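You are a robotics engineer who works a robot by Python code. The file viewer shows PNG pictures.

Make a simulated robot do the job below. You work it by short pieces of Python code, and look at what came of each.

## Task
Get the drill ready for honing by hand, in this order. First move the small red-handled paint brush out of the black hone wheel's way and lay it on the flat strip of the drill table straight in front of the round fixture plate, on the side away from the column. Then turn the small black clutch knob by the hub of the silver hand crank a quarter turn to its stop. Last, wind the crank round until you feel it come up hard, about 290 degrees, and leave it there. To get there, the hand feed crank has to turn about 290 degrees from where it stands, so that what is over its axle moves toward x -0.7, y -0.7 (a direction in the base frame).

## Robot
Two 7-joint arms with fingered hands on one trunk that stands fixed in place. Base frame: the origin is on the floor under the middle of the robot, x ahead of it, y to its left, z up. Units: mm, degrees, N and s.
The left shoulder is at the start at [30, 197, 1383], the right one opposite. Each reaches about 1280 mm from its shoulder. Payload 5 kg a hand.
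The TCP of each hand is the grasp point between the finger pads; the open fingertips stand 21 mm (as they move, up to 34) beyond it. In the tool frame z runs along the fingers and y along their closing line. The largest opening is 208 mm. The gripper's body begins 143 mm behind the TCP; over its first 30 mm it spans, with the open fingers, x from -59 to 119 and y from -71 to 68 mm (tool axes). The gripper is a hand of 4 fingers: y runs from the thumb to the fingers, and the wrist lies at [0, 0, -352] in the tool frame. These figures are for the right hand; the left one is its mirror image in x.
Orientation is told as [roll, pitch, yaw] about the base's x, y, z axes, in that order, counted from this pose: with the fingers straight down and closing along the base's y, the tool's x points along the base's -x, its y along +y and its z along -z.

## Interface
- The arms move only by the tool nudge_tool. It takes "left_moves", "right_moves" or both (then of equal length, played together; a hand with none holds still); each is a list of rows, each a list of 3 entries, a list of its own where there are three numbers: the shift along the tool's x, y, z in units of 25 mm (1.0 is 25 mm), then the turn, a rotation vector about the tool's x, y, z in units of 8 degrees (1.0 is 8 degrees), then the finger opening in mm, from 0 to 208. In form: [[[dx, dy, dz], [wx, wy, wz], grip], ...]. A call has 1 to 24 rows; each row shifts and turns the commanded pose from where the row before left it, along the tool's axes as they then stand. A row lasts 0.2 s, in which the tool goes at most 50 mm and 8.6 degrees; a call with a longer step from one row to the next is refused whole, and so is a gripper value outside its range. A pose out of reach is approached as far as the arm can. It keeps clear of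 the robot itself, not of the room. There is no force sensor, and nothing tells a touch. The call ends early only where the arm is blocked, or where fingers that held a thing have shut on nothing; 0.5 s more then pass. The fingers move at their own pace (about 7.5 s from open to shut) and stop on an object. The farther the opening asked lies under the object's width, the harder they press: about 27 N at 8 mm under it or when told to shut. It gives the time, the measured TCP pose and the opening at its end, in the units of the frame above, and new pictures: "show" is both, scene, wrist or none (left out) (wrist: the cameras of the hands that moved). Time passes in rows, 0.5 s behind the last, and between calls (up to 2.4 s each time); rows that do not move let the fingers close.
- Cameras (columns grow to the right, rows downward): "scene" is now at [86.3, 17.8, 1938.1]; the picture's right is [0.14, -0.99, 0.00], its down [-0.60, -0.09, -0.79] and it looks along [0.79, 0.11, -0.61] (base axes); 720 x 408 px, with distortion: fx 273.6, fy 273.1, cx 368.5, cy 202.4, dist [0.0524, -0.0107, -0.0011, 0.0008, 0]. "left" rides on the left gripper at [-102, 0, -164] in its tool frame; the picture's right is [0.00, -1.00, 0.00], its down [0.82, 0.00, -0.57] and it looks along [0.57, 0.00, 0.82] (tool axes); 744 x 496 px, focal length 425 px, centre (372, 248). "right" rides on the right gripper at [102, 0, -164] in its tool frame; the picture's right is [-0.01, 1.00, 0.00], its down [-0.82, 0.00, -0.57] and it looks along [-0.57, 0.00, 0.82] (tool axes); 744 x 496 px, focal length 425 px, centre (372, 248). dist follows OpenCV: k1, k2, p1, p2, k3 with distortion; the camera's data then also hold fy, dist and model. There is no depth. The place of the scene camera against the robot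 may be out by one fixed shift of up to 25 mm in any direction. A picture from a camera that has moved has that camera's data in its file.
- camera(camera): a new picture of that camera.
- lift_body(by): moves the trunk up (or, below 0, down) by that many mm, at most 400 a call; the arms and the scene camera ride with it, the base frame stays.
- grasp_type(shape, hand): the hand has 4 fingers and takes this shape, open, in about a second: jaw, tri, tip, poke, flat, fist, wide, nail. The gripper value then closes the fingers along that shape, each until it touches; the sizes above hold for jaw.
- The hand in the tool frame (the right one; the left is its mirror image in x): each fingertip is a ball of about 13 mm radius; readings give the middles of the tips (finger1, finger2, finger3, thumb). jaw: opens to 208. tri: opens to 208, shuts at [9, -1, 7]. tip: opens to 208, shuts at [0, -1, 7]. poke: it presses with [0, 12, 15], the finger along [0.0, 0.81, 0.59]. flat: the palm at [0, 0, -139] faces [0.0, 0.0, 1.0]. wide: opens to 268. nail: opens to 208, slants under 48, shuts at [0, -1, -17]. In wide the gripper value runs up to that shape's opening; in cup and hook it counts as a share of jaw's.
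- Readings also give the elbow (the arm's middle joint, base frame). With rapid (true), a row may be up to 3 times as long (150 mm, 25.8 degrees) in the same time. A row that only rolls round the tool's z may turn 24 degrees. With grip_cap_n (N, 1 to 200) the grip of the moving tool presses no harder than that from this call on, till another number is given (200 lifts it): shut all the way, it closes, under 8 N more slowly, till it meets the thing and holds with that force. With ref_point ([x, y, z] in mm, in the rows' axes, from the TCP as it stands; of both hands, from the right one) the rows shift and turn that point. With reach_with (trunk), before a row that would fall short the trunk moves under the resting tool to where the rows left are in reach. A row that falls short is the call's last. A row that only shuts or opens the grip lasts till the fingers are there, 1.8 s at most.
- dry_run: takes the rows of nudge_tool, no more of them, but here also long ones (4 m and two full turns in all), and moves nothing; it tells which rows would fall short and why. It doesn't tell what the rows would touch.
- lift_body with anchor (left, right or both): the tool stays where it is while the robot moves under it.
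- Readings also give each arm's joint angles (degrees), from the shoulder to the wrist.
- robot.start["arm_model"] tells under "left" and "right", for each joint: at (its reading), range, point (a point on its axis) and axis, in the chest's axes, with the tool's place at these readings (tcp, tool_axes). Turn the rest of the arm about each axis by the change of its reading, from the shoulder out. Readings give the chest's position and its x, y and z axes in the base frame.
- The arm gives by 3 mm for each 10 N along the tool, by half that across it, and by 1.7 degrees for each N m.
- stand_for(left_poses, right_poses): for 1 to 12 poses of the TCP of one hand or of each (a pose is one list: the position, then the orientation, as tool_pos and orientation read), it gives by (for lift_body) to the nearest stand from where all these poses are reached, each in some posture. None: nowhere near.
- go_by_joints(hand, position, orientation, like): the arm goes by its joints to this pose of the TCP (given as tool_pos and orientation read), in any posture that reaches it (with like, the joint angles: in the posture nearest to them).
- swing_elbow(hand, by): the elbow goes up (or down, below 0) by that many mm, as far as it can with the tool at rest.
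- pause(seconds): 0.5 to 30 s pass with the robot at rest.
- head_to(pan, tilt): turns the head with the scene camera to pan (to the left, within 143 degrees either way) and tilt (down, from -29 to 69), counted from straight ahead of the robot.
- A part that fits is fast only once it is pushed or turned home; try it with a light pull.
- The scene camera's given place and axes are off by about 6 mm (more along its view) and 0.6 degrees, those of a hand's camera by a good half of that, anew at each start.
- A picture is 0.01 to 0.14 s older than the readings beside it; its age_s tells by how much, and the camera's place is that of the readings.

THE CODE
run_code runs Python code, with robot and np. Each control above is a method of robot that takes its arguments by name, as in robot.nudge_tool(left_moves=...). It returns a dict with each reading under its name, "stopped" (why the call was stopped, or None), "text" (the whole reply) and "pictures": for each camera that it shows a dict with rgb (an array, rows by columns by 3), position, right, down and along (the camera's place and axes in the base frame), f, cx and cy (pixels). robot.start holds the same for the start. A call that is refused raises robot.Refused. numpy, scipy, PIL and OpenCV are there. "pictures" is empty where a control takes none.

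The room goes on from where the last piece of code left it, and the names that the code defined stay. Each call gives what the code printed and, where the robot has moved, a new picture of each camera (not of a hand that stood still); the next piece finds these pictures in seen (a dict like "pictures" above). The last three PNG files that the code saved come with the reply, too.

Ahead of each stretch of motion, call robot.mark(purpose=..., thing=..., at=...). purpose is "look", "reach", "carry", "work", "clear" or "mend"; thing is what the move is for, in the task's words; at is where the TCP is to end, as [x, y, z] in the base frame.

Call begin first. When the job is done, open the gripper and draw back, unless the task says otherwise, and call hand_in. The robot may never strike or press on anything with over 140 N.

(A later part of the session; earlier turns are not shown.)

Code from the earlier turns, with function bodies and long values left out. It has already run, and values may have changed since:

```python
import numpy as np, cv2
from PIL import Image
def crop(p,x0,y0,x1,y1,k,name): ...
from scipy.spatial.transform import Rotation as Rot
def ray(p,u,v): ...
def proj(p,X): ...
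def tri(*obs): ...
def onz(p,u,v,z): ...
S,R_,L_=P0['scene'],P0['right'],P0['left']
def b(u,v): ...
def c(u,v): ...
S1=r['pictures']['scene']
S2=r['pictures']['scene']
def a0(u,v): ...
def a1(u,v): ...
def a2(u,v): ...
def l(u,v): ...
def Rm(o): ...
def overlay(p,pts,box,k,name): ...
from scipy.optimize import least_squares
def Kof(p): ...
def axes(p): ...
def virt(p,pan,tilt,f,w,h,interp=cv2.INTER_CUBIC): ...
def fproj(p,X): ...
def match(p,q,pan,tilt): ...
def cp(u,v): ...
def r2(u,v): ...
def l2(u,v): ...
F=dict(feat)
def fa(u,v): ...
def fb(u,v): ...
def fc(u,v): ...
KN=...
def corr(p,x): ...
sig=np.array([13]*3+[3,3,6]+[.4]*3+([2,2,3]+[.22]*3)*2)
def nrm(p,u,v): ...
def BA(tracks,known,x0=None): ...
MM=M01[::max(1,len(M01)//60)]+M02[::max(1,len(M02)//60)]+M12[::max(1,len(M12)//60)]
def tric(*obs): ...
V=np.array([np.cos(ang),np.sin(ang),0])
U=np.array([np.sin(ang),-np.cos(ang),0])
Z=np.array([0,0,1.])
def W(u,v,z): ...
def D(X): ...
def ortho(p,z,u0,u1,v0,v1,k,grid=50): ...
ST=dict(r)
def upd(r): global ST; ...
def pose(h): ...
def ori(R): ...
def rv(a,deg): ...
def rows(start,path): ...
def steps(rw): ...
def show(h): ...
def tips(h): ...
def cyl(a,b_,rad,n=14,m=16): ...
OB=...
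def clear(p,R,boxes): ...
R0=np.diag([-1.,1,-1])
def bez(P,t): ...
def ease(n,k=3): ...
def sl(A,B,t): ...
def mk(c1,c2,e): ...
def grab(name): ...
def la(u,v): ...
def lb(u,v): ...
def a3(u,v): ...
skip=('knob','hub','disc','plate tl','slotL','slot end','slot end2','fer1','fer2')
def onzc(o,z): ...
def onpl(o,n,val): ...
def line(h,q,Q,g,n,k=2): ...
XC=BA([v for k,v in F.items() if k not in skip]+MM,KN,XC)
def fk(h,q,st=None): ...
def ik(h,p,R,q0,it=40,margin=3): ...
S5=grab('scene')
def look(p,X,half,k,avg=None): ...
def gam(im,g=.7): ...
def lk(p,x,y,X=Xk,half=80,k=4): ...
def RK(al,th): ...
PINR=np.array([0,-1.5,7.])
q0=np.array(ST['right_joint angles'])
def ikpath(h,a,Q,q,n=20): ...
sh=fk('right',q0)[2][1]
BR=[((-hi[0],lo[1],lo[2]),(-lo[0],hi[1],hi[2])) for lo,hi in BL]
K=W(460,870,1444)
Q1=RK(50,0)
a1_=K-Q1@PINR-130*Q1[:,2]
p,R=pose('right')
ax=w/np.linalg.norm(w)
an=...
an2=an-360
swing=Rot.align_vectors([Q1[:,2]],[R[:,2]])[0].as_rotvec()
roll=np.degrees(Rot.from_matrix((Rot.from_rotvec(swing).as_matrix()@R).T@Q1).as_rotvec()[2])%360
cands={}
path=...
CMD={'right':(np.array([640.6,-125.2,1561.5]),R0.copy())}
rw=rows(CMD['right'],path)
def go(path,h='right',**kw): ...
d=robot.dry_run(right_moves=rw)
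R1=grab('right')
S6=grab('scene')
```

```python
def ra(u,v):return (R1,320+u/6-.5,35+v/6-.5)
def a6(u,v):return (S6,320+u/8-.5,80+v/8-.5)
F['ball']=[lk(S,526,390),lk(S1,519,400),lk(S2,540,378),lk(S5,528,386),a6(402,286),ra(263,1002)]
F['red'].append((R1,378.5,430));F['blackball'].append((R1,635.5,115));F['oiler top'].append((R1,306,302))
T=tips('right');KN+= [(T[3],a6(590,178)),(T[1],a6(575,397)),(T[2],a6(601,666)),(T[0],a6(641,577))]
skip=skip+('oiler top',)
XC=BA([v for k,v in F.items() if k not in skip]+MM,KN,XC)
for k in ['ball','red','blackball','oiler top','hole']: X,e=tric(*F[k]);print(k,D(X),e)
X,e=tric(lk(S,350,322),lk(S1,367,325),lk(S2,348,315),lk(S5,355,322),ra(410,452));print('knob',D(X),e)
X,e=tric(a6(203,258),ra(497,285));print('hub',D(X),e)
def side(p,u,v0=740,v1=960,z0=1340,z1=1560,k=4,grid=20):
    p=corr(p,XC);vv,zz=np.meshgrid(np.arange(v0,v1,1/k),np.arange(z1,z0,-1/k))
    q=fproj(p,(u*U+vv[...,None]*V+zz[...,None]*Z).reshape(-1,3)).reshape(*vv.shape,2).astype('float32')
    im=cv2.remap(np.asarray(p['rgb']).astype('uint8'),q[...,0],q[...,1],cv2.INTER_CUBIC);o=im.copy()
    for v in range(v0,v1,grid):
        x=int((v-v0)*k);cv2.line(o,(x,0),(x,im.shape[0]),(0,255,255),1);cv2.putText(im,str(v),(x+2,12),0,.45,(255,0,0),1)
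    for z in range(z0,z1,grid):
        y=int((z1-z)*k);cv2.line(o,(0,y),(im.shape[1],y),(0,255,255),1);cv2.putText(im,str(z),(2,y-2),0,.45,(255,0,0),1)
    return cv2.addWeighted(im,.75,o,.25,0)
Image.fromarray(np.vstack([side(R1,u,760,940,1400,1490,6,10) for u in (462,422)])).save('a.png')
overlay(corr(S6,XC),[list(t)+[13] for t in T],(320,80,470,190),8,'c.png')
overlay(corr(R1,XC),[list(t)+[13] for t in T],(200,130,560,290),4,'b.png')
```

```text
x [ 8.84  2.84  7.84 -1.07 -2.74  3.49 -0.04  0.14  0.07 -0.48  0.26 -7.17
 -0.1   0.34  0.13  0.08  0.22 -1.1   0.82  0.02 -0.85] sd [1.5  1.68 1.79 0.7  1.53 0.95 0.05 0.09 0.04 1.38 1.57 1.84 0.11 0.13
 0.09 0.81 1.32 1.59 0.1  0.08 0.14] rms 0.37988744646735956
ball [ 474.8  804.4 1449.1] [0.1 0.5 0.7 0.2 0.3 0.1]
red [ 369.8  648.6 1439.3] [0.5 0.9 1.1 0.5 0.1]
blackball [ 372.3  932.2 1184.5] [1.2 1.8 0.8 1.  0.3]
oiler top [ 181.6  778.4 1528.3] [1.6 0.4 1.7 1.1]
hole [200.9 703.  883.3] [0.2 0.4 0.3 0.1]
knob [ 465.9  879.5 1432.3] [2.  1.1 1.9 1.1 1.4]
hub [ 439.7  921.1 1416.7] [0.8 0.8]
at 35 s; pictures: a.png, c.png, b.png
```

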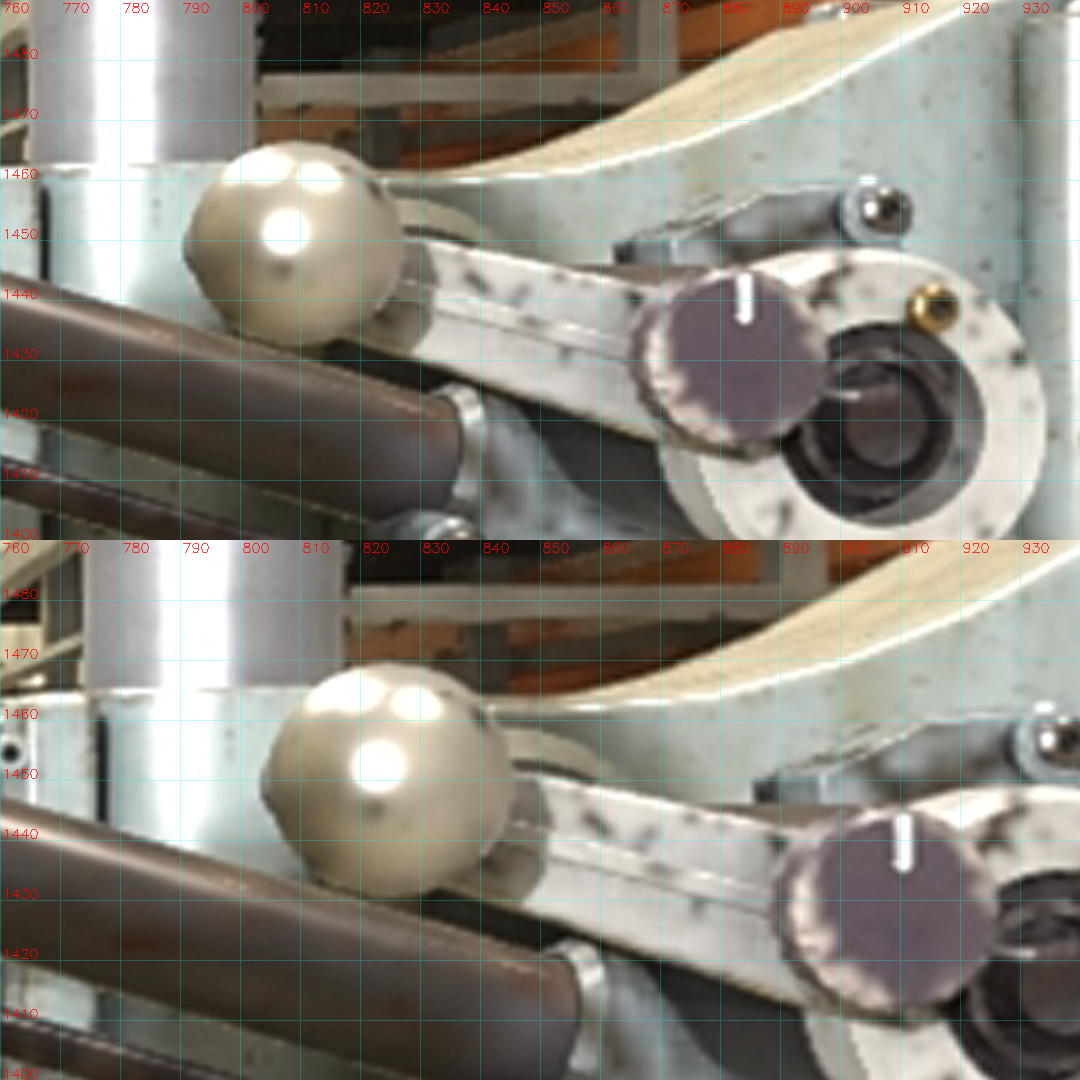

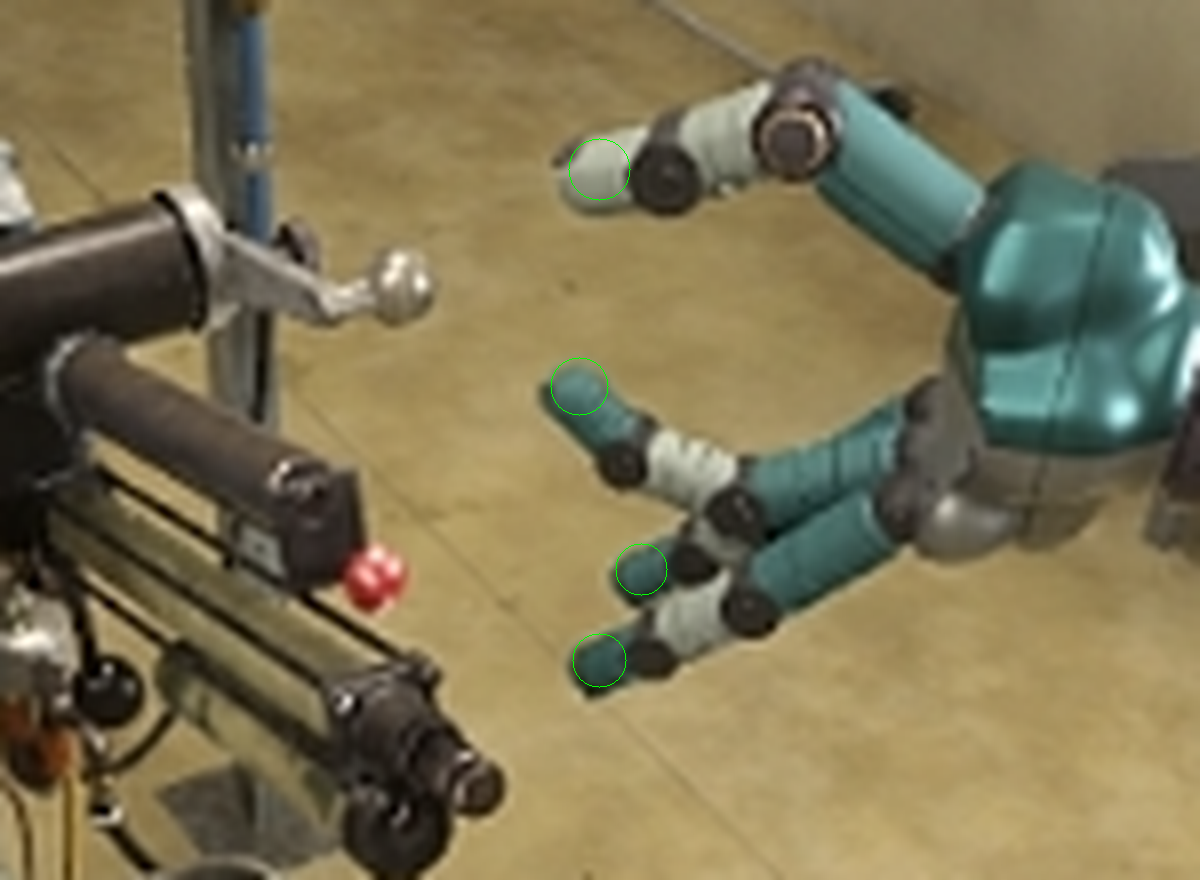

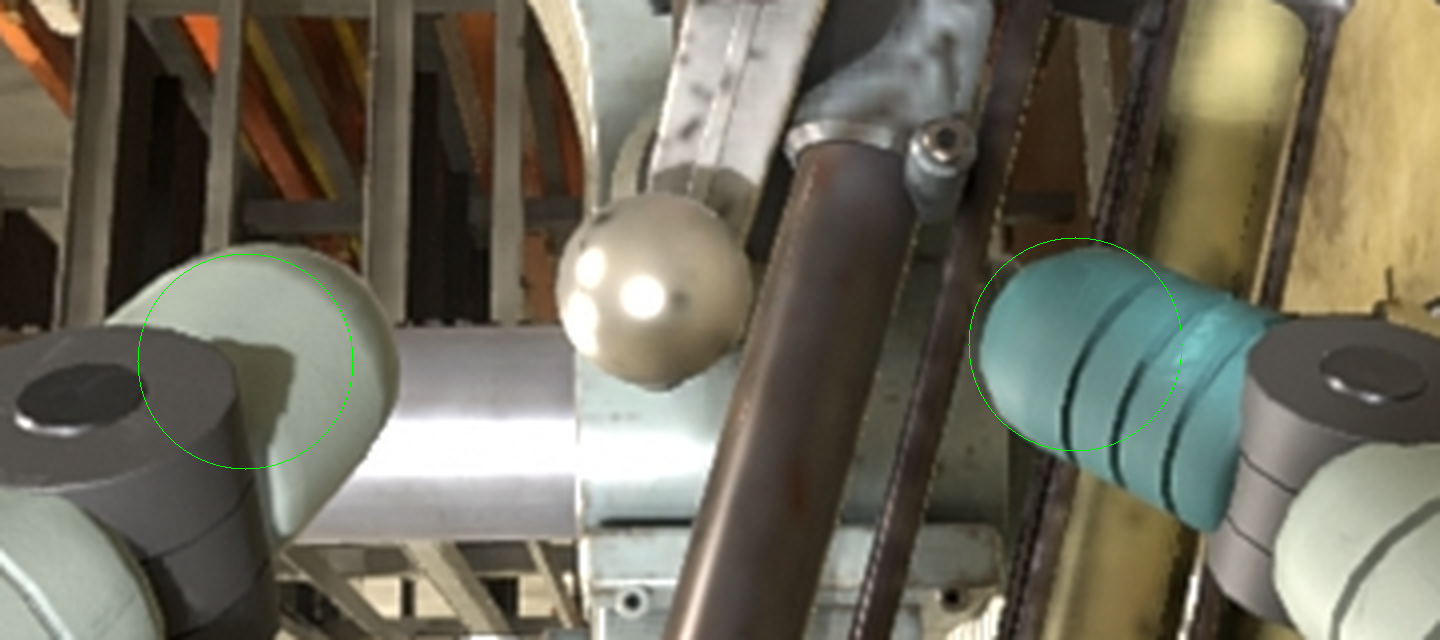

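```python
p,R=pose('right');cR=corr(R1,XC);cS=corr(S6,XC)
HW={}
for n,pr,ps in [('td',(220,229),(664,180)),('tp',(85,309),(795,140)),('fd',(543,223),(622,463)),('fp',(643,306),(735,515))]:
    f=lambda x:np.r_[(fproj(cR,p+R@[x[0],x[1],x[2]])[0]-pr)/3,fproj(cS,p+R@[-x[0],x[1],x[2]])[0]-a6(*ps)[1:]]
    o=least_squares(f,[15,0,-40]);print(n,o.x,o.fun);HW[n]=o.x[0]
for n,ps in [('tb',(955,250)),('fb',(925,420)),('f3b',(900,505)),('f3p',(750,608)),('f3d',(655,658))]:
    a,d=ray(cS,*a6(*ps)[1:]);a=R.T@(a-p);d=R.T@d;x0=-17 if n in('tb','fb') else -53;print(n,a+d*(x0-a[0])/d[0])
def lt(u,v,h):
    d=np.array([.571,0,.821])+(u-372)/424.6*np.array([0,-1,0])+(v-248-5)/424.6*np.array([.821,0,-.571]);a=np.array([-102,0,-164.]);return a+d*(-h-a[0])/d[0]
for g,pts in [(19,[(483,229),(628,300),(264,218),(160,297)]),(45,[(510,229),(654,302),(226,221),(123,304)]),(70,[(537,229),(682,306),(200,221),(97,308)])]:
    print(g,[lt(*x,HW[n]) for x,n in zip(pts,['td','tp','fd','fp'])])
```

```text
td [ 13.7 -59.7 -24.9] [ 0.1 -0.1  0.3 -0.3]
tp [ 17.2 -84.9 -74.9] [ 0.1 -0.1  0.5 -0.2]
fd [ 10.6  73.2 -16.8] [ 0.1 -0.1  0.  -0.4]
fp [ 11.8  87.1 -69.3] [ 0.1 -0.1 -0.  -0.6]
tb [ -17.   -50.5 -140.1]
fb [ -17.    23.6 -142.1]
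f3b [ -53.    41.2 -141.6]
f3p [-53.  105.8 -87.8]
f3d [-53.  143.2 -49. ]
19 [array([-13.7, -44. , -20.3]), array([-17.2, -77.2, -66.9]), array([-10.6,  46.2,  -6.3]), array([-11.8,  68.7, -59.2])]
45 [array([-13.7, -54.7, -20.3]), array([-17.2, -84.6, -67.9]), array([-10.6,  61.7,  -8.9]), array([-11.8,  79. , -62.6])]
70 [array([-13.7, -65.4, -20.3]), array([-17.2, -91.9, -69.6]), array([-10.6,  72.7,  -8.9]), array([-11.8,  86.3, -64.5])]
at 35 s; pictures: none, as the robot has not moved
```

```python
def handpts(g,spread=125):
    k=(g-19)/26
    th=[(0,-g/2-15.5,5,14.5),(0,-42-10*k,-22,17),(0,-75-7*k,-70,20),(0,-50,-140,19)]
    fi=[(0,g/2+10.5,7.5,13),(0,46+15*k,-10-2*k,14),(0,69+10*k,-62-3*k,15),(0,30,-142,15)]
    ch=[th,fi]+[[(x,spread,5,13),(x,spread,-28,14),(x,100,-80,15),(x,35,-142,15)] for x in (-37,37)]+[[(x,-45,-170,32),(x,45,-170,32)] for x in (-30,0,30)]
    P=[]
    for c_ in ch:
        c_=np.array(c_,float)
        for i in range(len(c_)-1): P+=[c_[i]+(c_[i+1]-c_[i])*t for t in np.linspace(0,1,9)]
    return np.array(P)
HUB=W(438,921,1417);BALL=W(475,804.5,1449);K=W(466,880,1431)
def crankpts(a=0,ball=True,knob=False):
    e=BALL-HUB;e-=U*(e@U);rr=np.linalg.norm(e);e/=rr;e=rv(U,a)@e;f=np.cross(U,e);ub=(BALL-HUB)@U;P=[]
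    if ball: P+=[[*(HUB+e*rr+U*ub),16.5]]+[[*(HUB+e*rr+U*t),7] for t in (8,14,20)]
    for t in np.linspace(25,rr,14):
        for w_ in (-1,0,1): P.append([*(HUB+e*t+f*w_*(12-6*t/rr)+U*(-3+9*t/rr)),6])
    for t in np.linspace(0,6.28,16): P.append([*(HUB+(e*np.cos(t)+f*np.sin(t))*27-U*4),5])
    if knob:
        kk=HUB+rv(U,a)@(K-HUB)
        for t in np.linspace(0,6.28,12): P.append([*(kk+(e*np.cos(t)+f*np.sin(t))*9.5),6])
    return np.array(P)
def gap(a,Q,H,C):
    X=H[:,:3]@Q.T+a;return (np.linalg.norm(X[:,None]-C[None,:,:3],axis=2)-H[:,3:]-C[:,3]).min()
H=handpts(27);C=crankpts()
als=[48,52,56,60,64,68,72,76,80,85]
print('th  ',als)
for th in range(-90,61,7):
    o=[]
    for al in als:
        Q=RK(al,th);a=K-Q@PINR;w_=a-352*Q[:,2]-sh
        o.append('%4d/%4d/%3d'%(np.linalg.norm(w_),np.linalg.norm(w_[:2]),gap(a,Q,H,C)))
    print('%4d'%th,' '.join(o))
for j4 in (2,5,10,15,20,25,30,40):
    qq=q0.copy();qq[3]=j4;print(j4,np.linalg.norm(fk('right',qq)[2][5]-fk('right',qq)[2][1]))
a,A,P,X=fk('right',ST['right_joint angles']);print(a-p,P[1],np.linalg.norm(P[5]-P[1]),np.linalg.norm(p-352*R[:,2]-sh))
```

```text
th   [48, 52, 56, 60, 64, 68, 72, 76, 80, 85]
 -90 1182/1139/ -8 1178/1130/ -9 1173/1121/ -9 1168/1111/ -9 1163/1102/ -9 1157/1093/ -9 1151/1083/ -9 1145/1074/ -9 1139/1065/ -8 1130/1055/ -7
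 -83 1154/1111/-11 1148/1100/-12 1142/1089/-13 1135/1078/-14 1128/1066/-14 1121/1056/-15 1114/1045/-15 1107/1035/-15 1100/1025/-14 1091/1014/-13
 -76 1126/1083/-11 1118/1070/-13 1110/1057/-15 1101/1044/-17 1093/1032/-19 1085/1019/-20 1077/1008/-21 1068/ 996/-22 1060/ 986/-21 1051/ 974/-20
 -69 1097/1057/ -7 1087/1042/-10 1077/1027/-13 1067/1013/-16 1058/ 998/-19 1048/ 985/-22 1038/ 972/-25 1029/ 959/-28 1020/ 948/-29 1009/ 935/-25
 -62 1070/1031/ -2 1058/1015/ -5 1046/ 999/ -8 1034/ 982/-11 1022/ 967/-14 1011/ 952/-17 1000/ 938/-20  990/ 924/-22  980/ 912/-23  968/ 898/-22
 -55 1043/1008/  3 1029/ 990/  0 1015/ 972/ -2 1001/ 955/ -5  988/ 938/ -8  975/ 921/-10  963/ 906/-12  952/ 892/-14  941/ 878/-14  928/ 864/-14
 -48 1017/ 987/  9 1001/ 967/  8  985/ 948/  5  970/ 929/  2  955/ 911/  0  941/ 894/ -1  927/ 877/ -3  915/ 862/ -5  903/ 848/ -5  889/ 832/ -5
 -41  993/ 968/  9  975/ 947/  9  958/ 927/  9  941/ 907/  9  924/ 888/  8  909/ 869/  6  894/ 852/  5  880/ 836/  3  867/ 821/  2  852/ 805/  2
 -34  972/ 952/ 10  952/ 930/ 10  933/ 908/ 10  915/ 888/ 10  897/ 867/ 10  879/ 848/ 10  863/ 830/ 10  848/ 813/  9  834/ 798/  8  819/ 781/  7
 -27  953/ 939/ 11  932/ 916/ 11  912/ 893/ 11  892/ 872/ 11  872/ 851/ 11  854/ 831/ 11  837/ 812/ 11  820/ 794/ 11  806/ 778/ 11  789/ 761/ 11
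 -20  938/ 928/ 11  916/ 905/ 11  894/ 882/ 11  873/ 859/ 11  852/ 838/ 11  833/ 817/ 11  814/ 798/ 11  797/ 780/ 11  782/ 763/ 11  764/ 745/ 11
 -13  927/ 921/ 11  904/ 897/ 11  881/ 873/ 11  858/ 850/ 11  837/ 829/ 11  817/ 808/ 11  797/ 788/ 11  780/ 770/ 11  763/ 753/ 11  746/ 735/ 11
  -6  920/ 917/ 11  896/ 892/ 11  872/ 869/ 11  849/ 846/ 11  827/ 823/ 11  806/ 802/ 11  787/ 782/ 11  768/ 764/ 11  751/ 747/ 11  733/ 728/ 11
   1  917/ 916/ 11  892/ 891/ 11  868/ 867/ 11  845/ 844/ 11  823/ 822/ 11  802/ 801/ 11  782/ 781/ 11  763/ 762/ 11  746/ 745/ 11  728/ 727/ 11
   8  918/ 918/ 11  894/ 894/ 11  870/ 870/ 11  847/ 847/  9  825/ 825/  7  804/ 804/  5  784/ 784/  3  765/ 765/  2  748/ 748/  2  730/ 730/  2
  15  923/ 923/  9  900/ 899/  6  876/ 876/  4  854/ 853/  1  832/ 831/ -1  811/ 811/ -3  792/ 791/ -5  774/ 773/ -6  757/ 756/ -7  739/ 738/ -7
  22  933/ 932/  3  910/ 908/  0  888/ 886/ -3  866/ 863/ -6  845/ 842/ -9  825/ 822/-11  806/ 802/-14  789/ 784/-15  773/ 768/-16  755/ 750/-16
  29  947/ 943/ -2  925/ 921/ -6  904/ 899/ -9  883/ 877/-12  863/ 856/-16  844/ 836/-19  826/ 818/-22  810/ 801/-24  795/ 785/-26  778/ 767/-25
  36  964/ 958/ -7  944/ 936/-10  924/ 915/-13  904/ 894/-16  886/ 874/-20  868/ 855/-24  851/ 837/-27  836/ 821/-31  821/ 805/-33  805/ 789/-30
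  43  984/ 975/ -9  965/ 954/-11  947/ 934/-14  929/ 915/-17  912/ 896/-19  896/ 878/-22  880/ 861/-23  866/ 845/-24  852/ 830/-24  837/ 814/-23
  50 1007/ 995/ -8  990/ 975/-10  974/ 957/-12  957/ 938/-13  942/ 920/-15  927/ 903/-16  913/ 887/-16  899/ 872/-16  887/ 858/-16  873/ 843/-15
  57 1032/1017/ -5 1017/ 999/ -6 1002/ 982/ -7  988/ 964/ -8  974/ 948/ -8  960/ 932/ -8  948/ 917/ -8  935/ 903/ -8  924/ 890/ -8  911/ 875/ -7
2 921.3438498571605
5 922.8667832791102
10 924.0013624246873
15 923.3797973690641
20 921.0032762613923
25 916.8763437611141
30 911.0068928490443
40 894.0886581106889
[-4.6 -1.5  2.9] [  31.5 -197.1 1382.8] 865.9594568957165 873.875863421549
at 35 s; pictures: none, as the robot has not moved
```

```python
PC={}
def corr(p,x,pc=None):
    j={'scene':0,'right':1,'left':2}[p['cam']];i=3+6*j;A=axes(p);q=dict(p)
    e=(PC if pc is None else pc).get(id(p),np.zeros(6))
    q['position']=p['position']+A@(x[i:i+3]+e[:3])+(x[:3] if j==0 else 0)
    A=A@Rot.from_rotvec(np.radians(x[i+3:i+6]+e[3:])).as_matrix();q['right'],q['down'],q['along']=A.T
    if len(x)>21: k=1+x[21+j]/100;q['f']=p['f']*k;q['fy']=p.get('fy',p['f'])*k
    return q
def BA2(tracks,known,x0):
    pics={id(o[0]):o[0] for t in tracks for o in t};pics.update({id(o[0]):o[0] for _,o in known});ids=list(pics)
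    sg=np.r_[sig,[.5]*3,np.concatenate([[.3]*3+[.03]*3 if pics[k]['cam']=='scene' else [.7]*3+[.12]*3 for k in ids])]
    ti=np.array([i for i,t in enumerate(tracks) for o in t]);pi=np.array([ids.index(id(o[0])) for t in tracks for o in t]);N=np.array([nrm(*o) for t in tracks for o in t])
    def res(x):
        pc={k:x[24+6*i:30+6*i] for i,k in enumerate(ids)};C=[corr(pics[k],x[:24],pc) for k in ids]
        AX=np.array([axes(c_) for c_ in C])[pi];O=np.array([c_['position'] for c_ in C])[pi];f=np.array([c_['f'] for c_ in C])[pi];f0=np.array([pics[k]['f'] for k in ids])[pi]
        n=N.copy();n[:,2]*=f/f0;d=np.einsum('nij,nj->ni',AX,n);d/=np.linalg.norm(d,axis=1)[:,None];M=np.eye(3)-d[:,:,None]*d[:,None]
        A=np.zeros((len(tracks),3,3));bb=np.zeros((len(tracks),3));np.add.at(A,ti,M);np.add.at(bb,ti,np.einsum('nij,nj->ni',M,O))
        X=np.linalg.solve(A,bb[...,None])[...,0];v=X[ti]-O
        out=[x/sg,(np.einsum('nij,nj->ni',M,v)/np.linalg.norm(v,axis=1)[:,None]*f[:,None]/.3).ravel()]
        for Xk_,o in known: out.append((fproj(C[ids.index(id(o[0]))],Xk_[:3])[0]-o[1:])/(1.0 if o[0]['cam']=='scene' else 4))
        return np.concatenate(out)
    xi=np.r_[x0,np.zeros(24-len(x0)),np.concatenate([PC.get(k,np.zeros(6)) for k in ids])]
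    r=least_squares(res,xi,loss='soft_l1',f_scale=2,x_scale=sg)
    for i,k in enumerate(ids): PC[k]=r.x[24+6*i:30+6*i]
    print('x',np.array2string(r.x[:24],precision=2),'rms',np.sqrt(np.mean(r.fun**2)));return r.x[:24]
KN+=[(T[3],(R1,200+275/4,130+358/4)),(T[1],(R1,200+1085/4,130+352/4))]
XC=BA2([v for k,v in F.items() if k not in skip]+MM,KN,XC)
for k in ['ball','red','blackball','oiler top','hole','rust']: X,e=tric(*F[k]);print(k,D(X),e)
X,e=tric(lk(S,350,322),lk(S1,367,325),lk(S2,348,315),lk(S5,355,322),ra(410,452));print('knob',D(X),e)
X,e=tric(lk(S,347,277),lk(S1,360,277),lk(S2,340,268),lk(S5,352,277),ra(300,400));print('knobtop',D(X),e)
```

```text
x [11.09  3.64  8.65 -1.15 -1.8   3.16 -0.02  0.13  0.06 -1.18  0.41 -5.83
 -0.1   0.27  0.15 -1.26  0.11 -1.06  0.23  0.26 -0.34  0.02 -0.2  -0.08] rms 0.38355110618051264
ball [ 474.4  804.5 1450.7] [0.4 0.7 0.5 0.1 0.2 0.1]
red [ 369.5  648.8 1441.1] [0.3 0.8 0.9 0.4 0.1]
blackball [ 372.1  932.  1186.8] [0.8 1.4 0.8 0.9 0.1]
oiler top [ 181.7  778.1 1530. ] [1.4 0.8 1.7 1.6]
hole [201.1 704.3 885. ] [0.2 0.2 0.  0.1]
rust [341.7 729.2 818.9] [0.8 0.3 0.4]
knob [ 465.5  878.8 1433. ] [2.  1.3 1.7 0.8 0.3]
knobtop [ 466.7  884.1 1444.5] [1.7 1.5 1.4 0.5 1.9]
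at 35 s; pictures: none, as the robot has not moved
```

```python
K=W(466,880,1432.5);BALL=W(474.5,804.5,1450.5);HUB=W(438,921,1418.5);C=crankpts()
PINR=np.array([0,-1.,7.])
CMD['right']=(pose('right')[0],CMD['right'][1])
p,R=CMD['right'];c0=p+R@PINR;c1=K+W(2,-1,0)
path=[]
for t in ease(12,2.5):
    Q=RK(50+17*t,-42*t);path.append((bez([c0,K+W(32,-38,14),c1],t)-Q@PINR,Q,70-16*t))
def wd(a,Q): return round(np.linalg.norm(a-352*Q[:,2]-sh))
rw=rows(CMD['right'],path);print(steps(rw).max(1),[(wd(a,Q),round(gap(a,Q,handpts(g,160),C))) for a,Q,g in path])
ob=np.vstack([v for k,v in OB.items() if k!='crank']);ob=np.c_[ob,np.zeros(len(ob))];print([round(gap(a,Q,handpts(g,160),ob)) for a,Q,g in path])
d=robot.dry_run(right_moves=rw);print(d['text'][:200])
if 'every row is in reach' in d['text'] and min(gap(a,Q,handpts(g,160),C) for a,Q,g in path)>8:
    robot.mark(purpose="reach",thing="small black clutch knob",at=path[-1][0].tolist())
    go(path);print(D(tips('right')))
```

```text
[15.4  4.4] [(872, 56), (869, 46), (866, 37), (865, 31), (867, 30), (870, 27), (875, 26), (883, 27), (892, 28), (903, 24), (913, 19), (918, 16)]
[126, 118, 108, 95, 83, 72, 62, 55, 48, 42, 37, 34]
every row is in reach
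right fingertips at the last pose, as now bent (base frame): [[897.0, 189.0, 1316.0], [924.0, 282.0, 1394.0], [833.0, 221.0, 1335.0], [970.0, 328.0, 1469.0]]
stopped None t 38.6 pos [ 945.7  299.  1435.2] D [ 469.5  873.7 1435.2] ori [-50.1, -15.1, 153.4] grip 54.7 
 tips [[37.3, 163.6, -19.1], [1.2, 39.8, 7.3], [-37.2, 160.0, -16.0], [0.5, -43.9, 5.7]] 
 q [-22.7, 64.4, -11.0, 30.0, 37.4, 66.7, 131.9] elbow [448.0, -96.5, 1598.0] chest [5.2, 3.7, 1382.6]
 err [-1.2  0.1 -0.9] [-0.2 -0.1  0.2]
[[ 511.9  761.6 1316.1]
 [ 467.9  852.2 1400.9]
 [ 442.1  744.4 1336.3]
 [ 467.6  907.2 1464.1]]
at 39 s; pictures: scene, right
```

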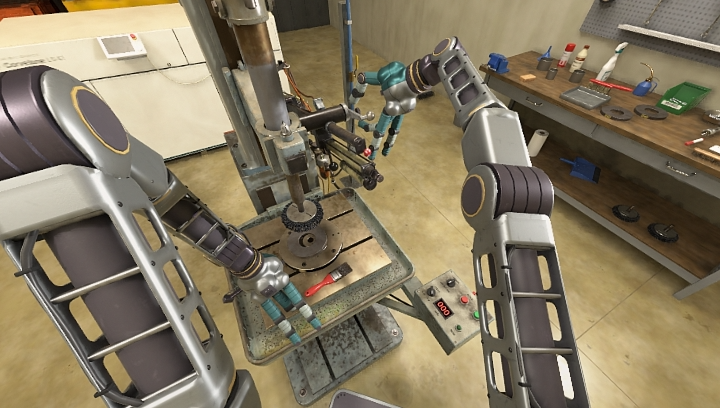

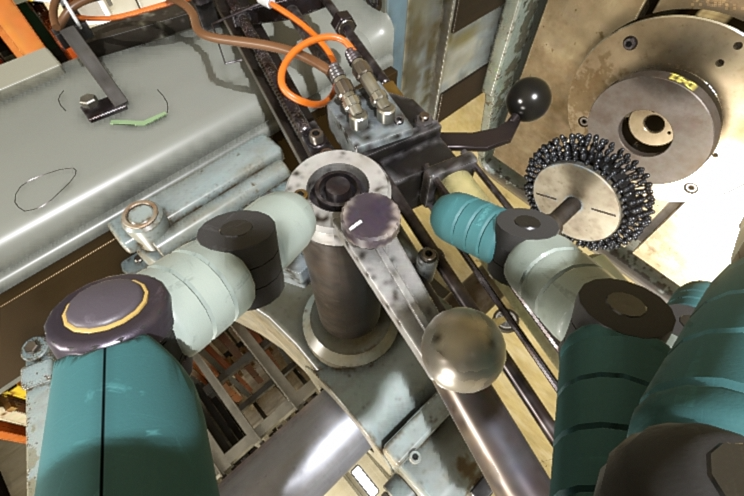

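```python
R2=grab('right');S7=grab('scene');T2=tips('right')
crop(R2,270,135,520,405,5,'a.png')
crop(S7,320,50,420,170,8,'b.png')
```

```text
at 39 s; pictures: a.png, b.png
```

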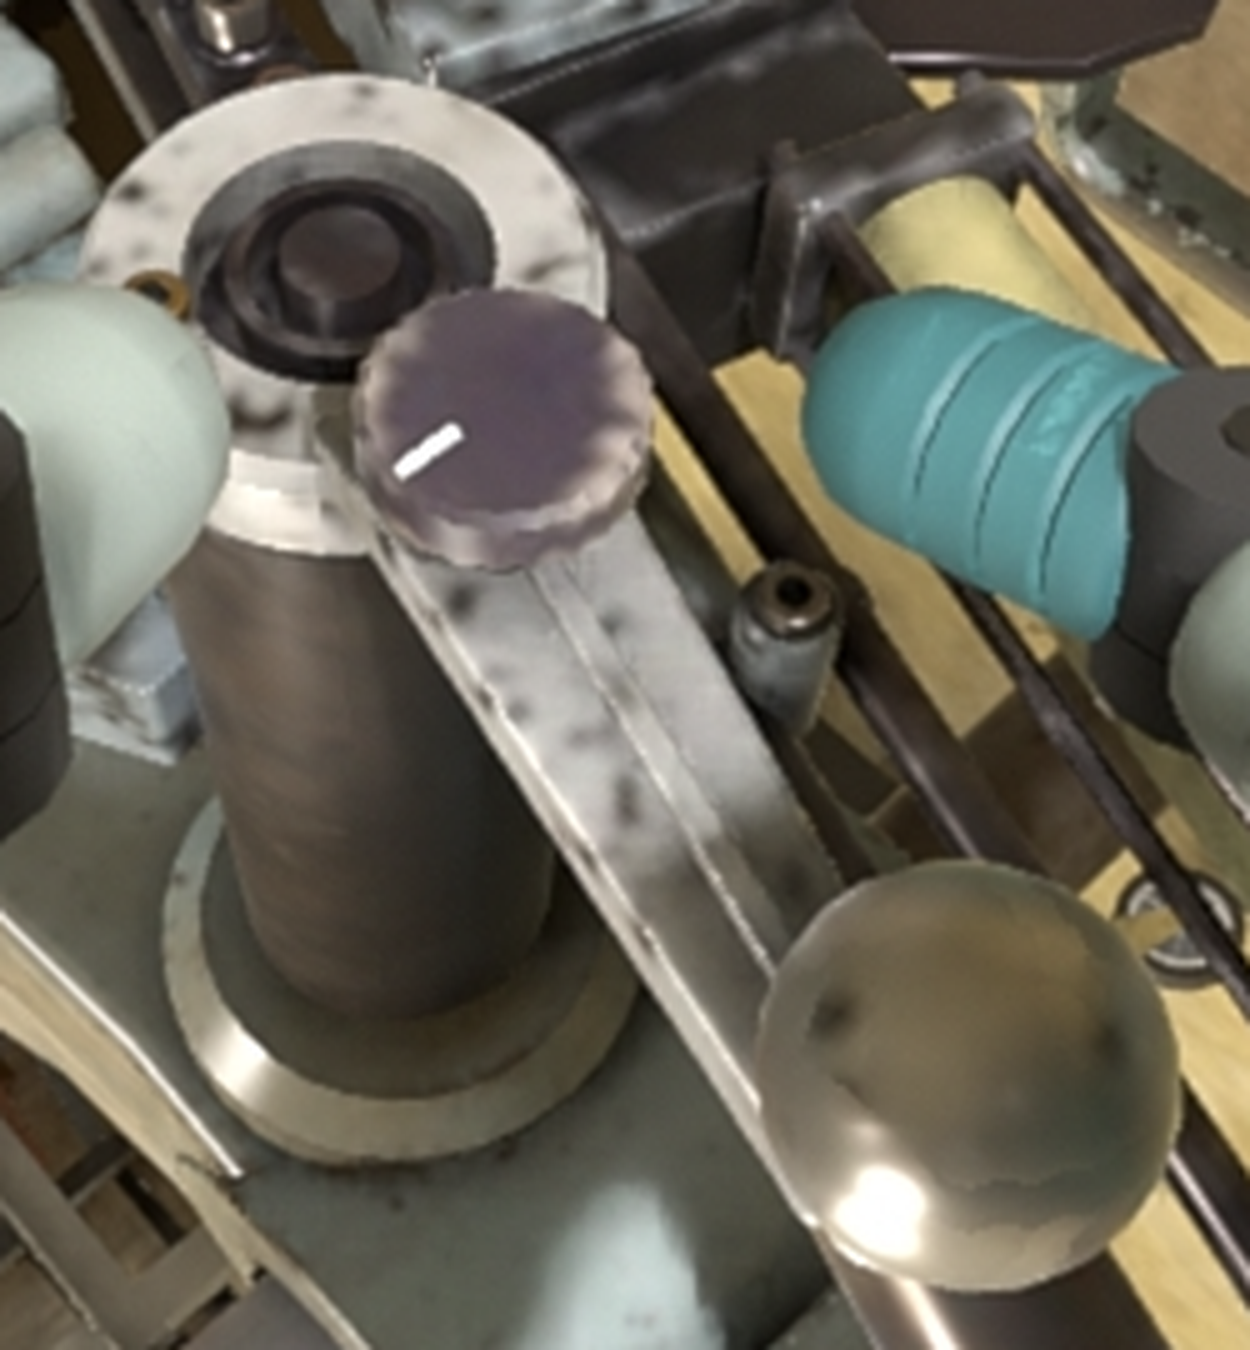

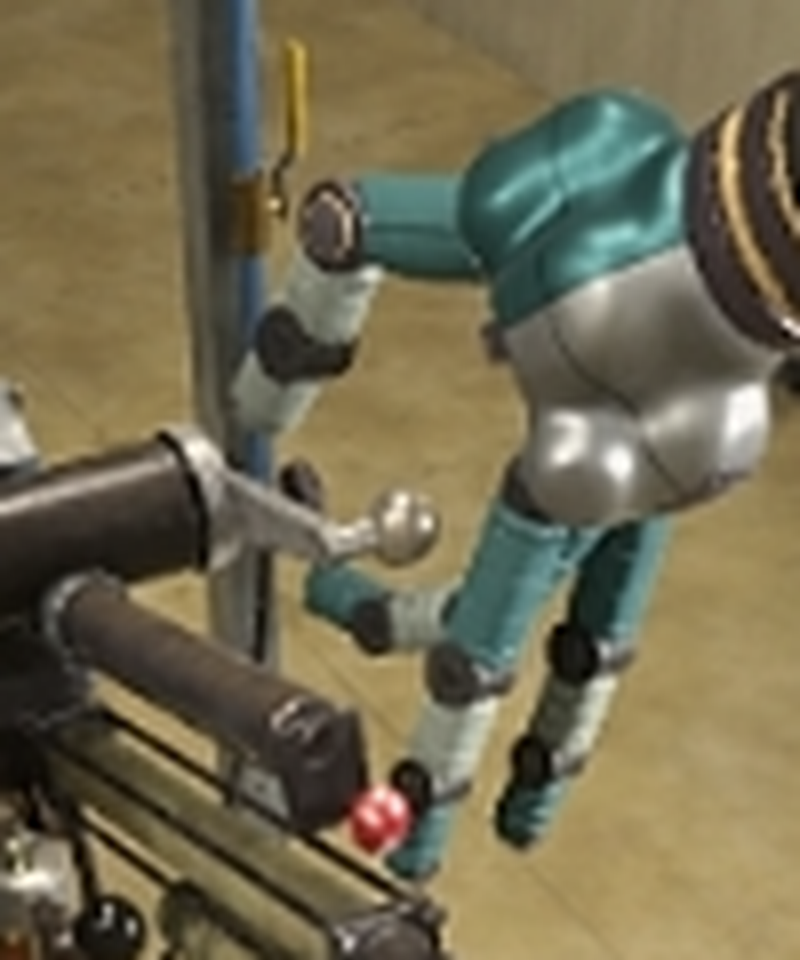

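```python
def rb(u,v):return (R2,270+u/5-.5,135+v/5-.5)
def a7(u,v):return (S7,320+u/8-.5,50+v/8-.5)
F['ball'].append(rb(967,1072));F['blackball'].append((R2,528.5,98.5))
F['markin']=[ra(369,434),rb(460,431)];F['markout']=[ra(302,435),rb(397,473)]
F['bolt']=[ra(699,779),rb(794,590)];F['spot1']=[ra(404,119),rb(131,189)];F['spot2']=[ra(633,156),rb(363,91)];F['spot3']=[ra(627,384),rb(541,270)];F['spot4']=[ra(318,765),rb(627,801)];F['axle']=[ra(503,264),rb(341,252)]
F['sh2'].append((R2,719.5,62.5));F['screw2'].append((R2,691,188))
KN+=[(T2[3],a7(268,398)),(T2[1],a7(336,590)),(T2[1],rb(937,420)),(T2[3],rb(65,430))]
XC=BA2([v for k,v in F.items() if k not in skip]+MM,KN,XC)
for k in ['ball','blackball','markin','markout','bolt','spot1','spot2','spot3','spot4','axle','screw2']: X,e=tric(*F[k]);print(k,D(X),e)
uf=D(tric(*F['markin'])[0])[0];uh=np.mean([D(tric(*F[k])[0])[0] for k in ('spot1','spot2','spot3')])
Image.fromarray(np.vstack([np.hstack([side(P_,u,850,960,1380,1470,6,10) for P_ in (R1,R2)]) for u in (uf,uh)])).save('a.png')
```

```text
x [11.07  3.69  8.69 -1.21 -2.02  3.21 -0.02  0.15  0.06 -1.14 -0.62 -6.62
 -0.26  0.18  0.12 -1.75 -0.81  0.33  0.28  0.31 -0.35 -0.02 -0.23  0.03] rms 0.3962197378094581
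ball [ 474.7  804.8 1450.8] [0.4 0.8 0.3 0.2 0.2 0.1 0.1]
blackball [ 372.4  932.  1186.8] [0.8 1.5 0.8 1.  0.2 0.5]
markin [ 471.1  878.2 1437.9] [0.2 0.2]
markout [ 472.   877.8 1445.9] [0.1 0.1]
bolt [ 394.   871.1 1387.4] [0.3 0.3]
spot1 [ 445.2  944.2 1431.6] [0.1 0.1]
spot2 [ 444.   939.  1400.5] [0.1 0.1]
spot3 [ 442.1  904.8 1402.5] [0. 0.]
spot4 [ 446.8  847.5 1444.2] [0.1 0.1]
axle [ 443.9  921.7 1418.7] [0.3 0.3]
screw2 [115.1 770.7 849.8] [0.2 0.3 0.1 0.  0.2]
at 39 s; pictures: a.png
```

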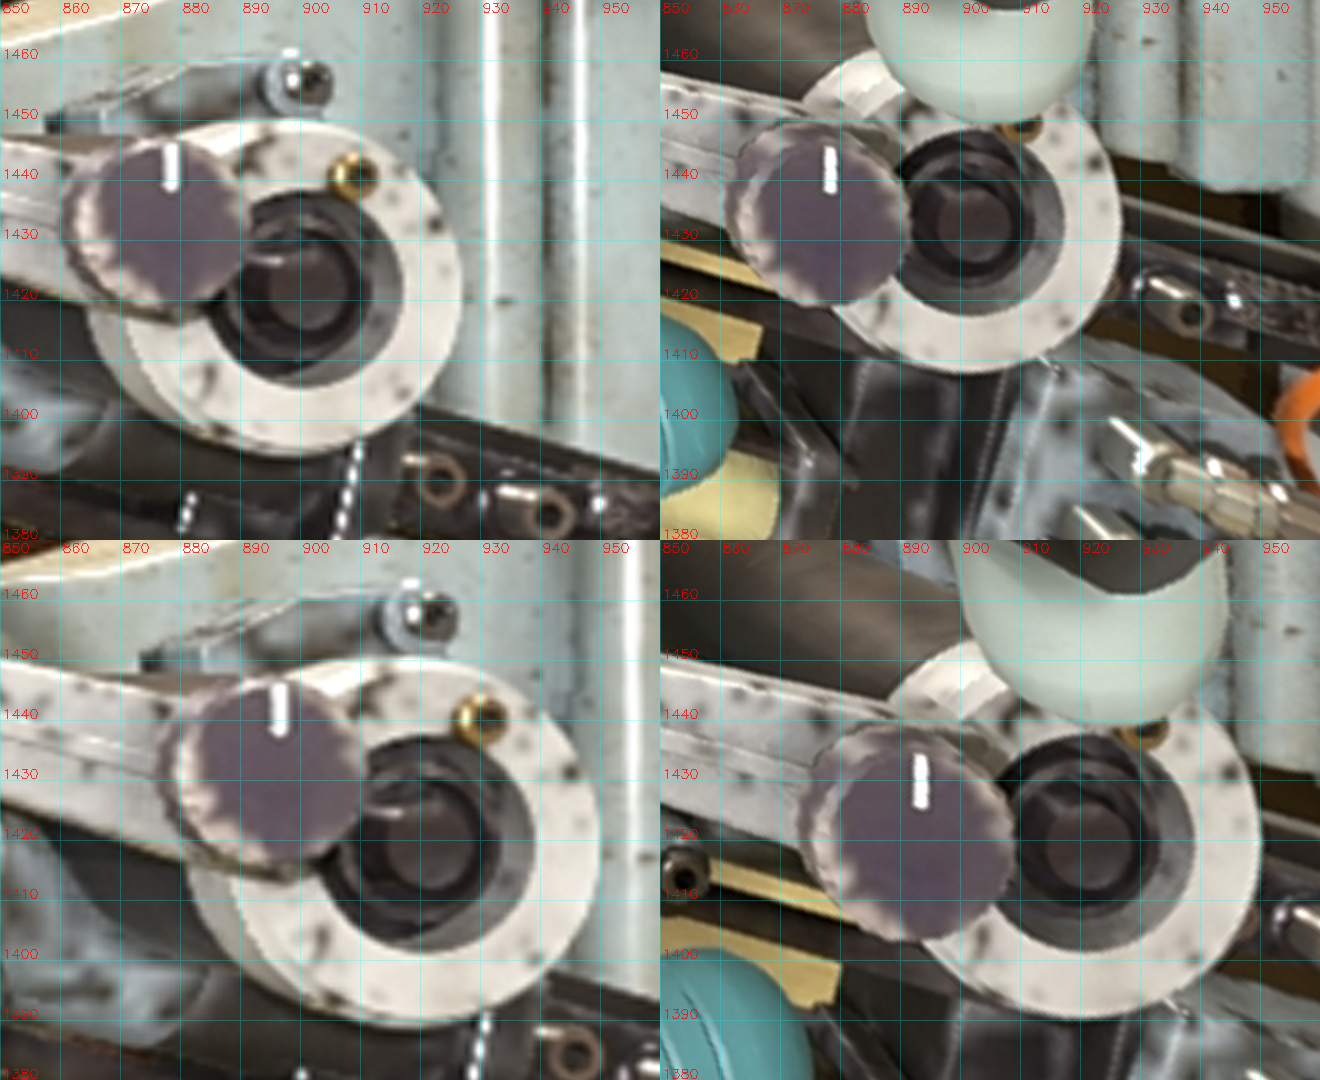

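```python
K=W(466,878.3,1433);HUB=W(443.5,920.3,1419.8);BALL=W(474.7,804.8,1450.8)
OFF=pose('right')[0]-CMD['right'][0]
Q=RK(67,-42);a=K-Q@PINR-OFF
robot.mark(purpose="reach",thing="small black clutch knob",at=(a+OFF).tolist())
go([(a,Q,40),(a,Q,0)],grip_cap_n=15,show='wrist');print(D(tips('right')))
R3=dict(ST['pictures']['right'],cam='right')
Image.fromarray(side(R3,471,780,960,1380,1480,6,10)).save('a.png')
if 22<ST['right_grip_width']<31:
    def ALk(th): return np.interp(th,[-42,-26,-10,12],[67,62,58,54])
    def kp(th,g): Q=RK(ALk(th),th);return (K-Q@PINR-OFF,Q,g)
    robot.mark(purpose="work",thing="small black clutch knob",at=kp(12,0)[0].tolist())
    go([kp(th,0) for th in (-39,-35,-31,-28)],show='wrist');print(D(tips('right')))
    R4=dict(ST['pictures']['right'],cam='right')
    Image.fromarray(np.vstack([side(P_,471,780,960,1380,1480,6,10) for P_ in (R3,R4)])).save('a.png')
```

```text
stopped None t 40.5 pos [ 945.3  299.3 1436.1] D [ 469.   873.6 1436.1] ori [-50.1, -15.1, 153.5] grip 25.8 
 tips [[37.6, 149.0, -8.1], [0.0, 24.1, 8.1], [-37.7, 147.8, -4.6], [0.0, -27.8, 5.2]] 
 q [-22.8, 64.4, -11.0, 29.8, 37.4, 66.9, 132.1] elbow [450.4, -96.3, 1598.6] chest [5.6, 4.1, 1382.6]
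 err [-0.9  0.9 -1.3] [-0.2 -0.1  0.3]
[[ 507.5  779.  1321. ]
 [ 466.   862.9 1413.2]
 [ 436.8  760.1 1339.3]
 [ 466.9  895.8 1453.5]]
stopped None t 41.8 pos [ 943.5  295.6 1434.6] D [ 470.3  869.7 1434.6] ori [-64.3, -12.6, 160.2] grip 25.5 
 tips [[37.3, 125.5, 6.3], [-0.4, 21.7, 6.9], [-37.2, 127.5, 3.9], [0.3, -27.6, 5.8]] 
 q [-16.3, 58.3, -0.1, 48.1, 47.0, 54.6, 109.2] elbow [441.5, -157.1, 1630.5] chest [5.3, 3.3, 1382.6]
 err [-0.1 -2.5 -1.3] [-0.4 -0.1 -0.1]
[[ 500.6  829.9 1313.4]
 [ 466.8  864.6 1412.7]
 [ 435.5  797.  1328.9]
 [ 467.9  887.5 1456.4]]
at 42 s; pictures: scene, right, a.png
```

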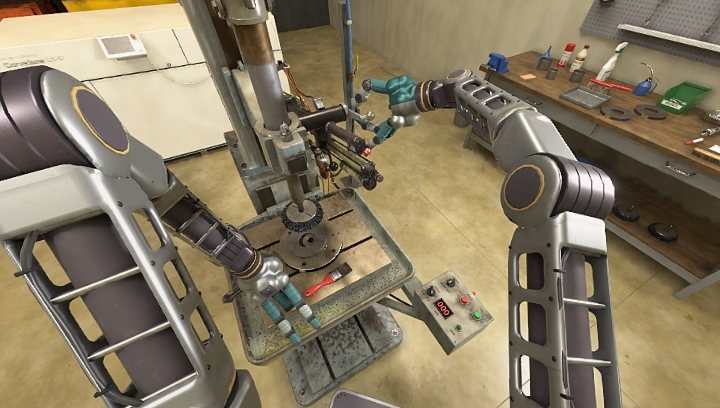

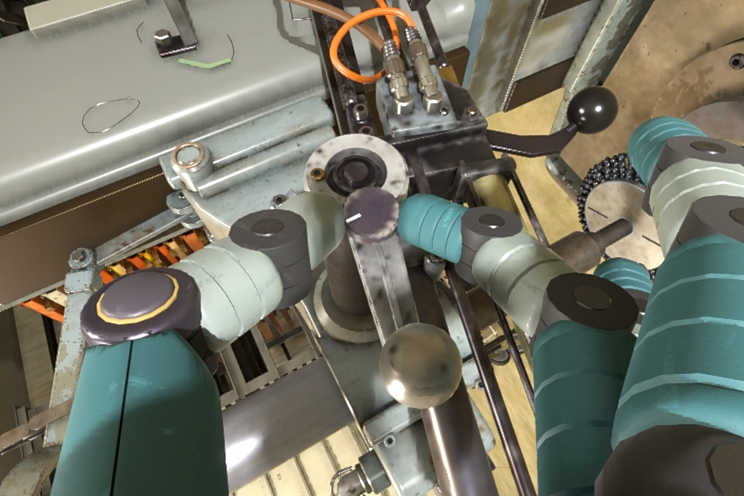

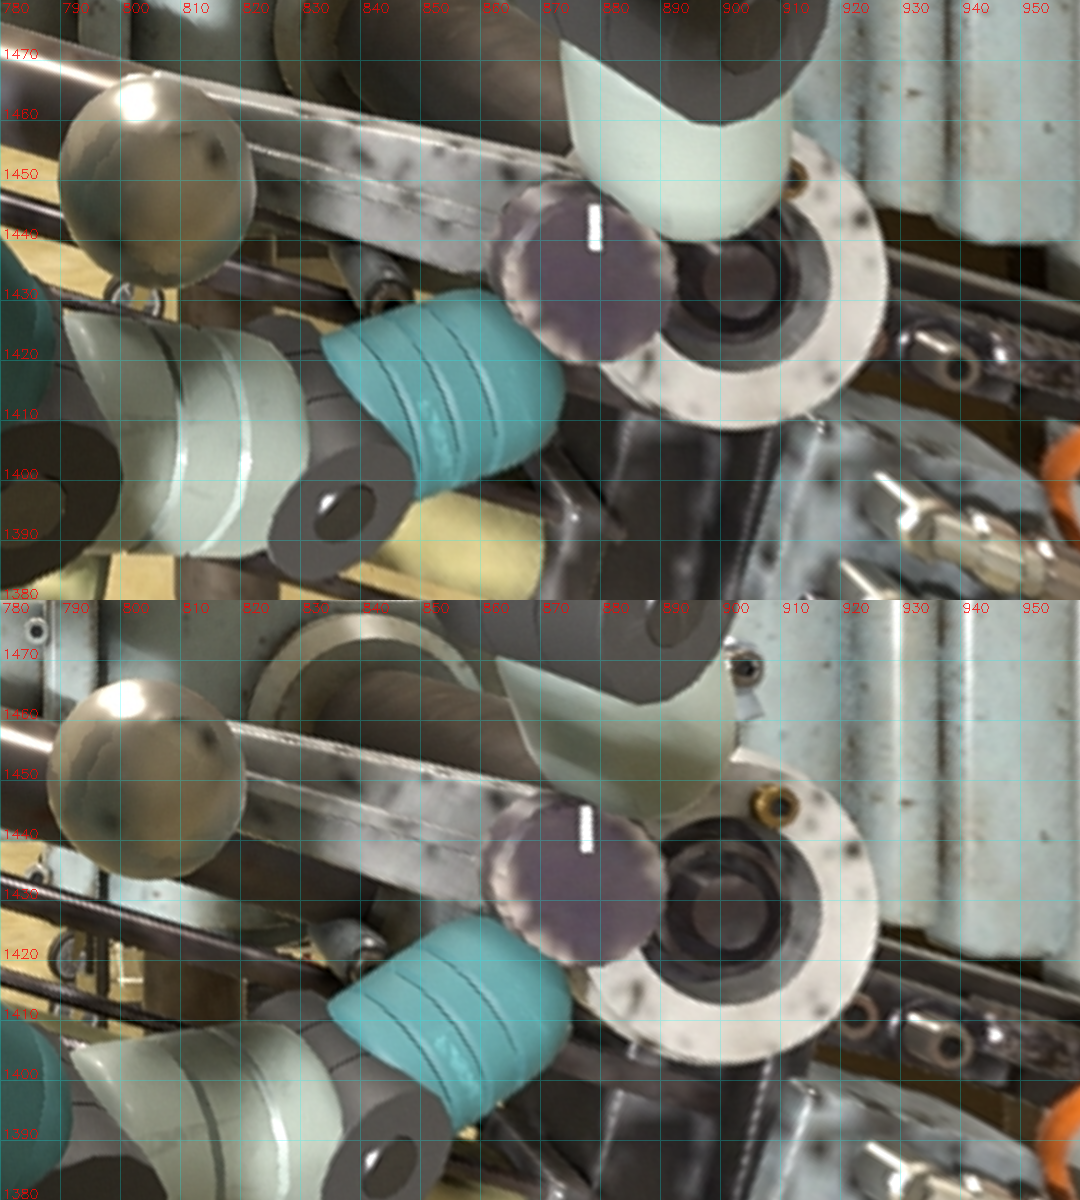

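```python
OFF=W(0.3,-1.5,-0.8)
robot.mark(purpose="reach",thing="small black clutch knob",at=kp(11,0)[0].tolist())
a,Q=CMD['right']
go([(a,Q,42)]+[kp(-28+39*t,42) for t in ease(7,2)],show='wrist');print(D(tips('right')),D(tips('right')[[1,3]].mean(0)))
R5=dict(ST['pictures']['right'],cam='right')
Image.fromarray(side(R5,471,780,960,1380,1480,6,10)).save('a.png')
```

```text
stopped None t 45.3 pos [ 945.   302.4 1430.4] D [ 466.7  875.6 1430.4] ori [-98.8, 6.3, 170.9] grip 43.4 
 tips [[37.1, 160.9, -16.3], [-0.1, 34.1, 8.1], [-37.1, 164.3, -18.4], [-1.1, -35.5, 5.3]] 
 q [0.0, 72.0, 24.3, 48.6, 66.4, 60.0, 56.3] elbow [496.8, -218.4, 1493.4] chest [5.7, 3.4, 1383.0]
 err [-3.1  1.2 -1.3] [-0.2  0.  -0.2]
[[ 506.4  914.  1273.9]
 [ 461.9  888.4 1398.1]
 [ 447.3  870.5 1262.1]
 [ 462.7  872.6 1466. ]] [ 462.3  880.5 1432. ]
at 45 s; pictures: scene, right, a.png
```

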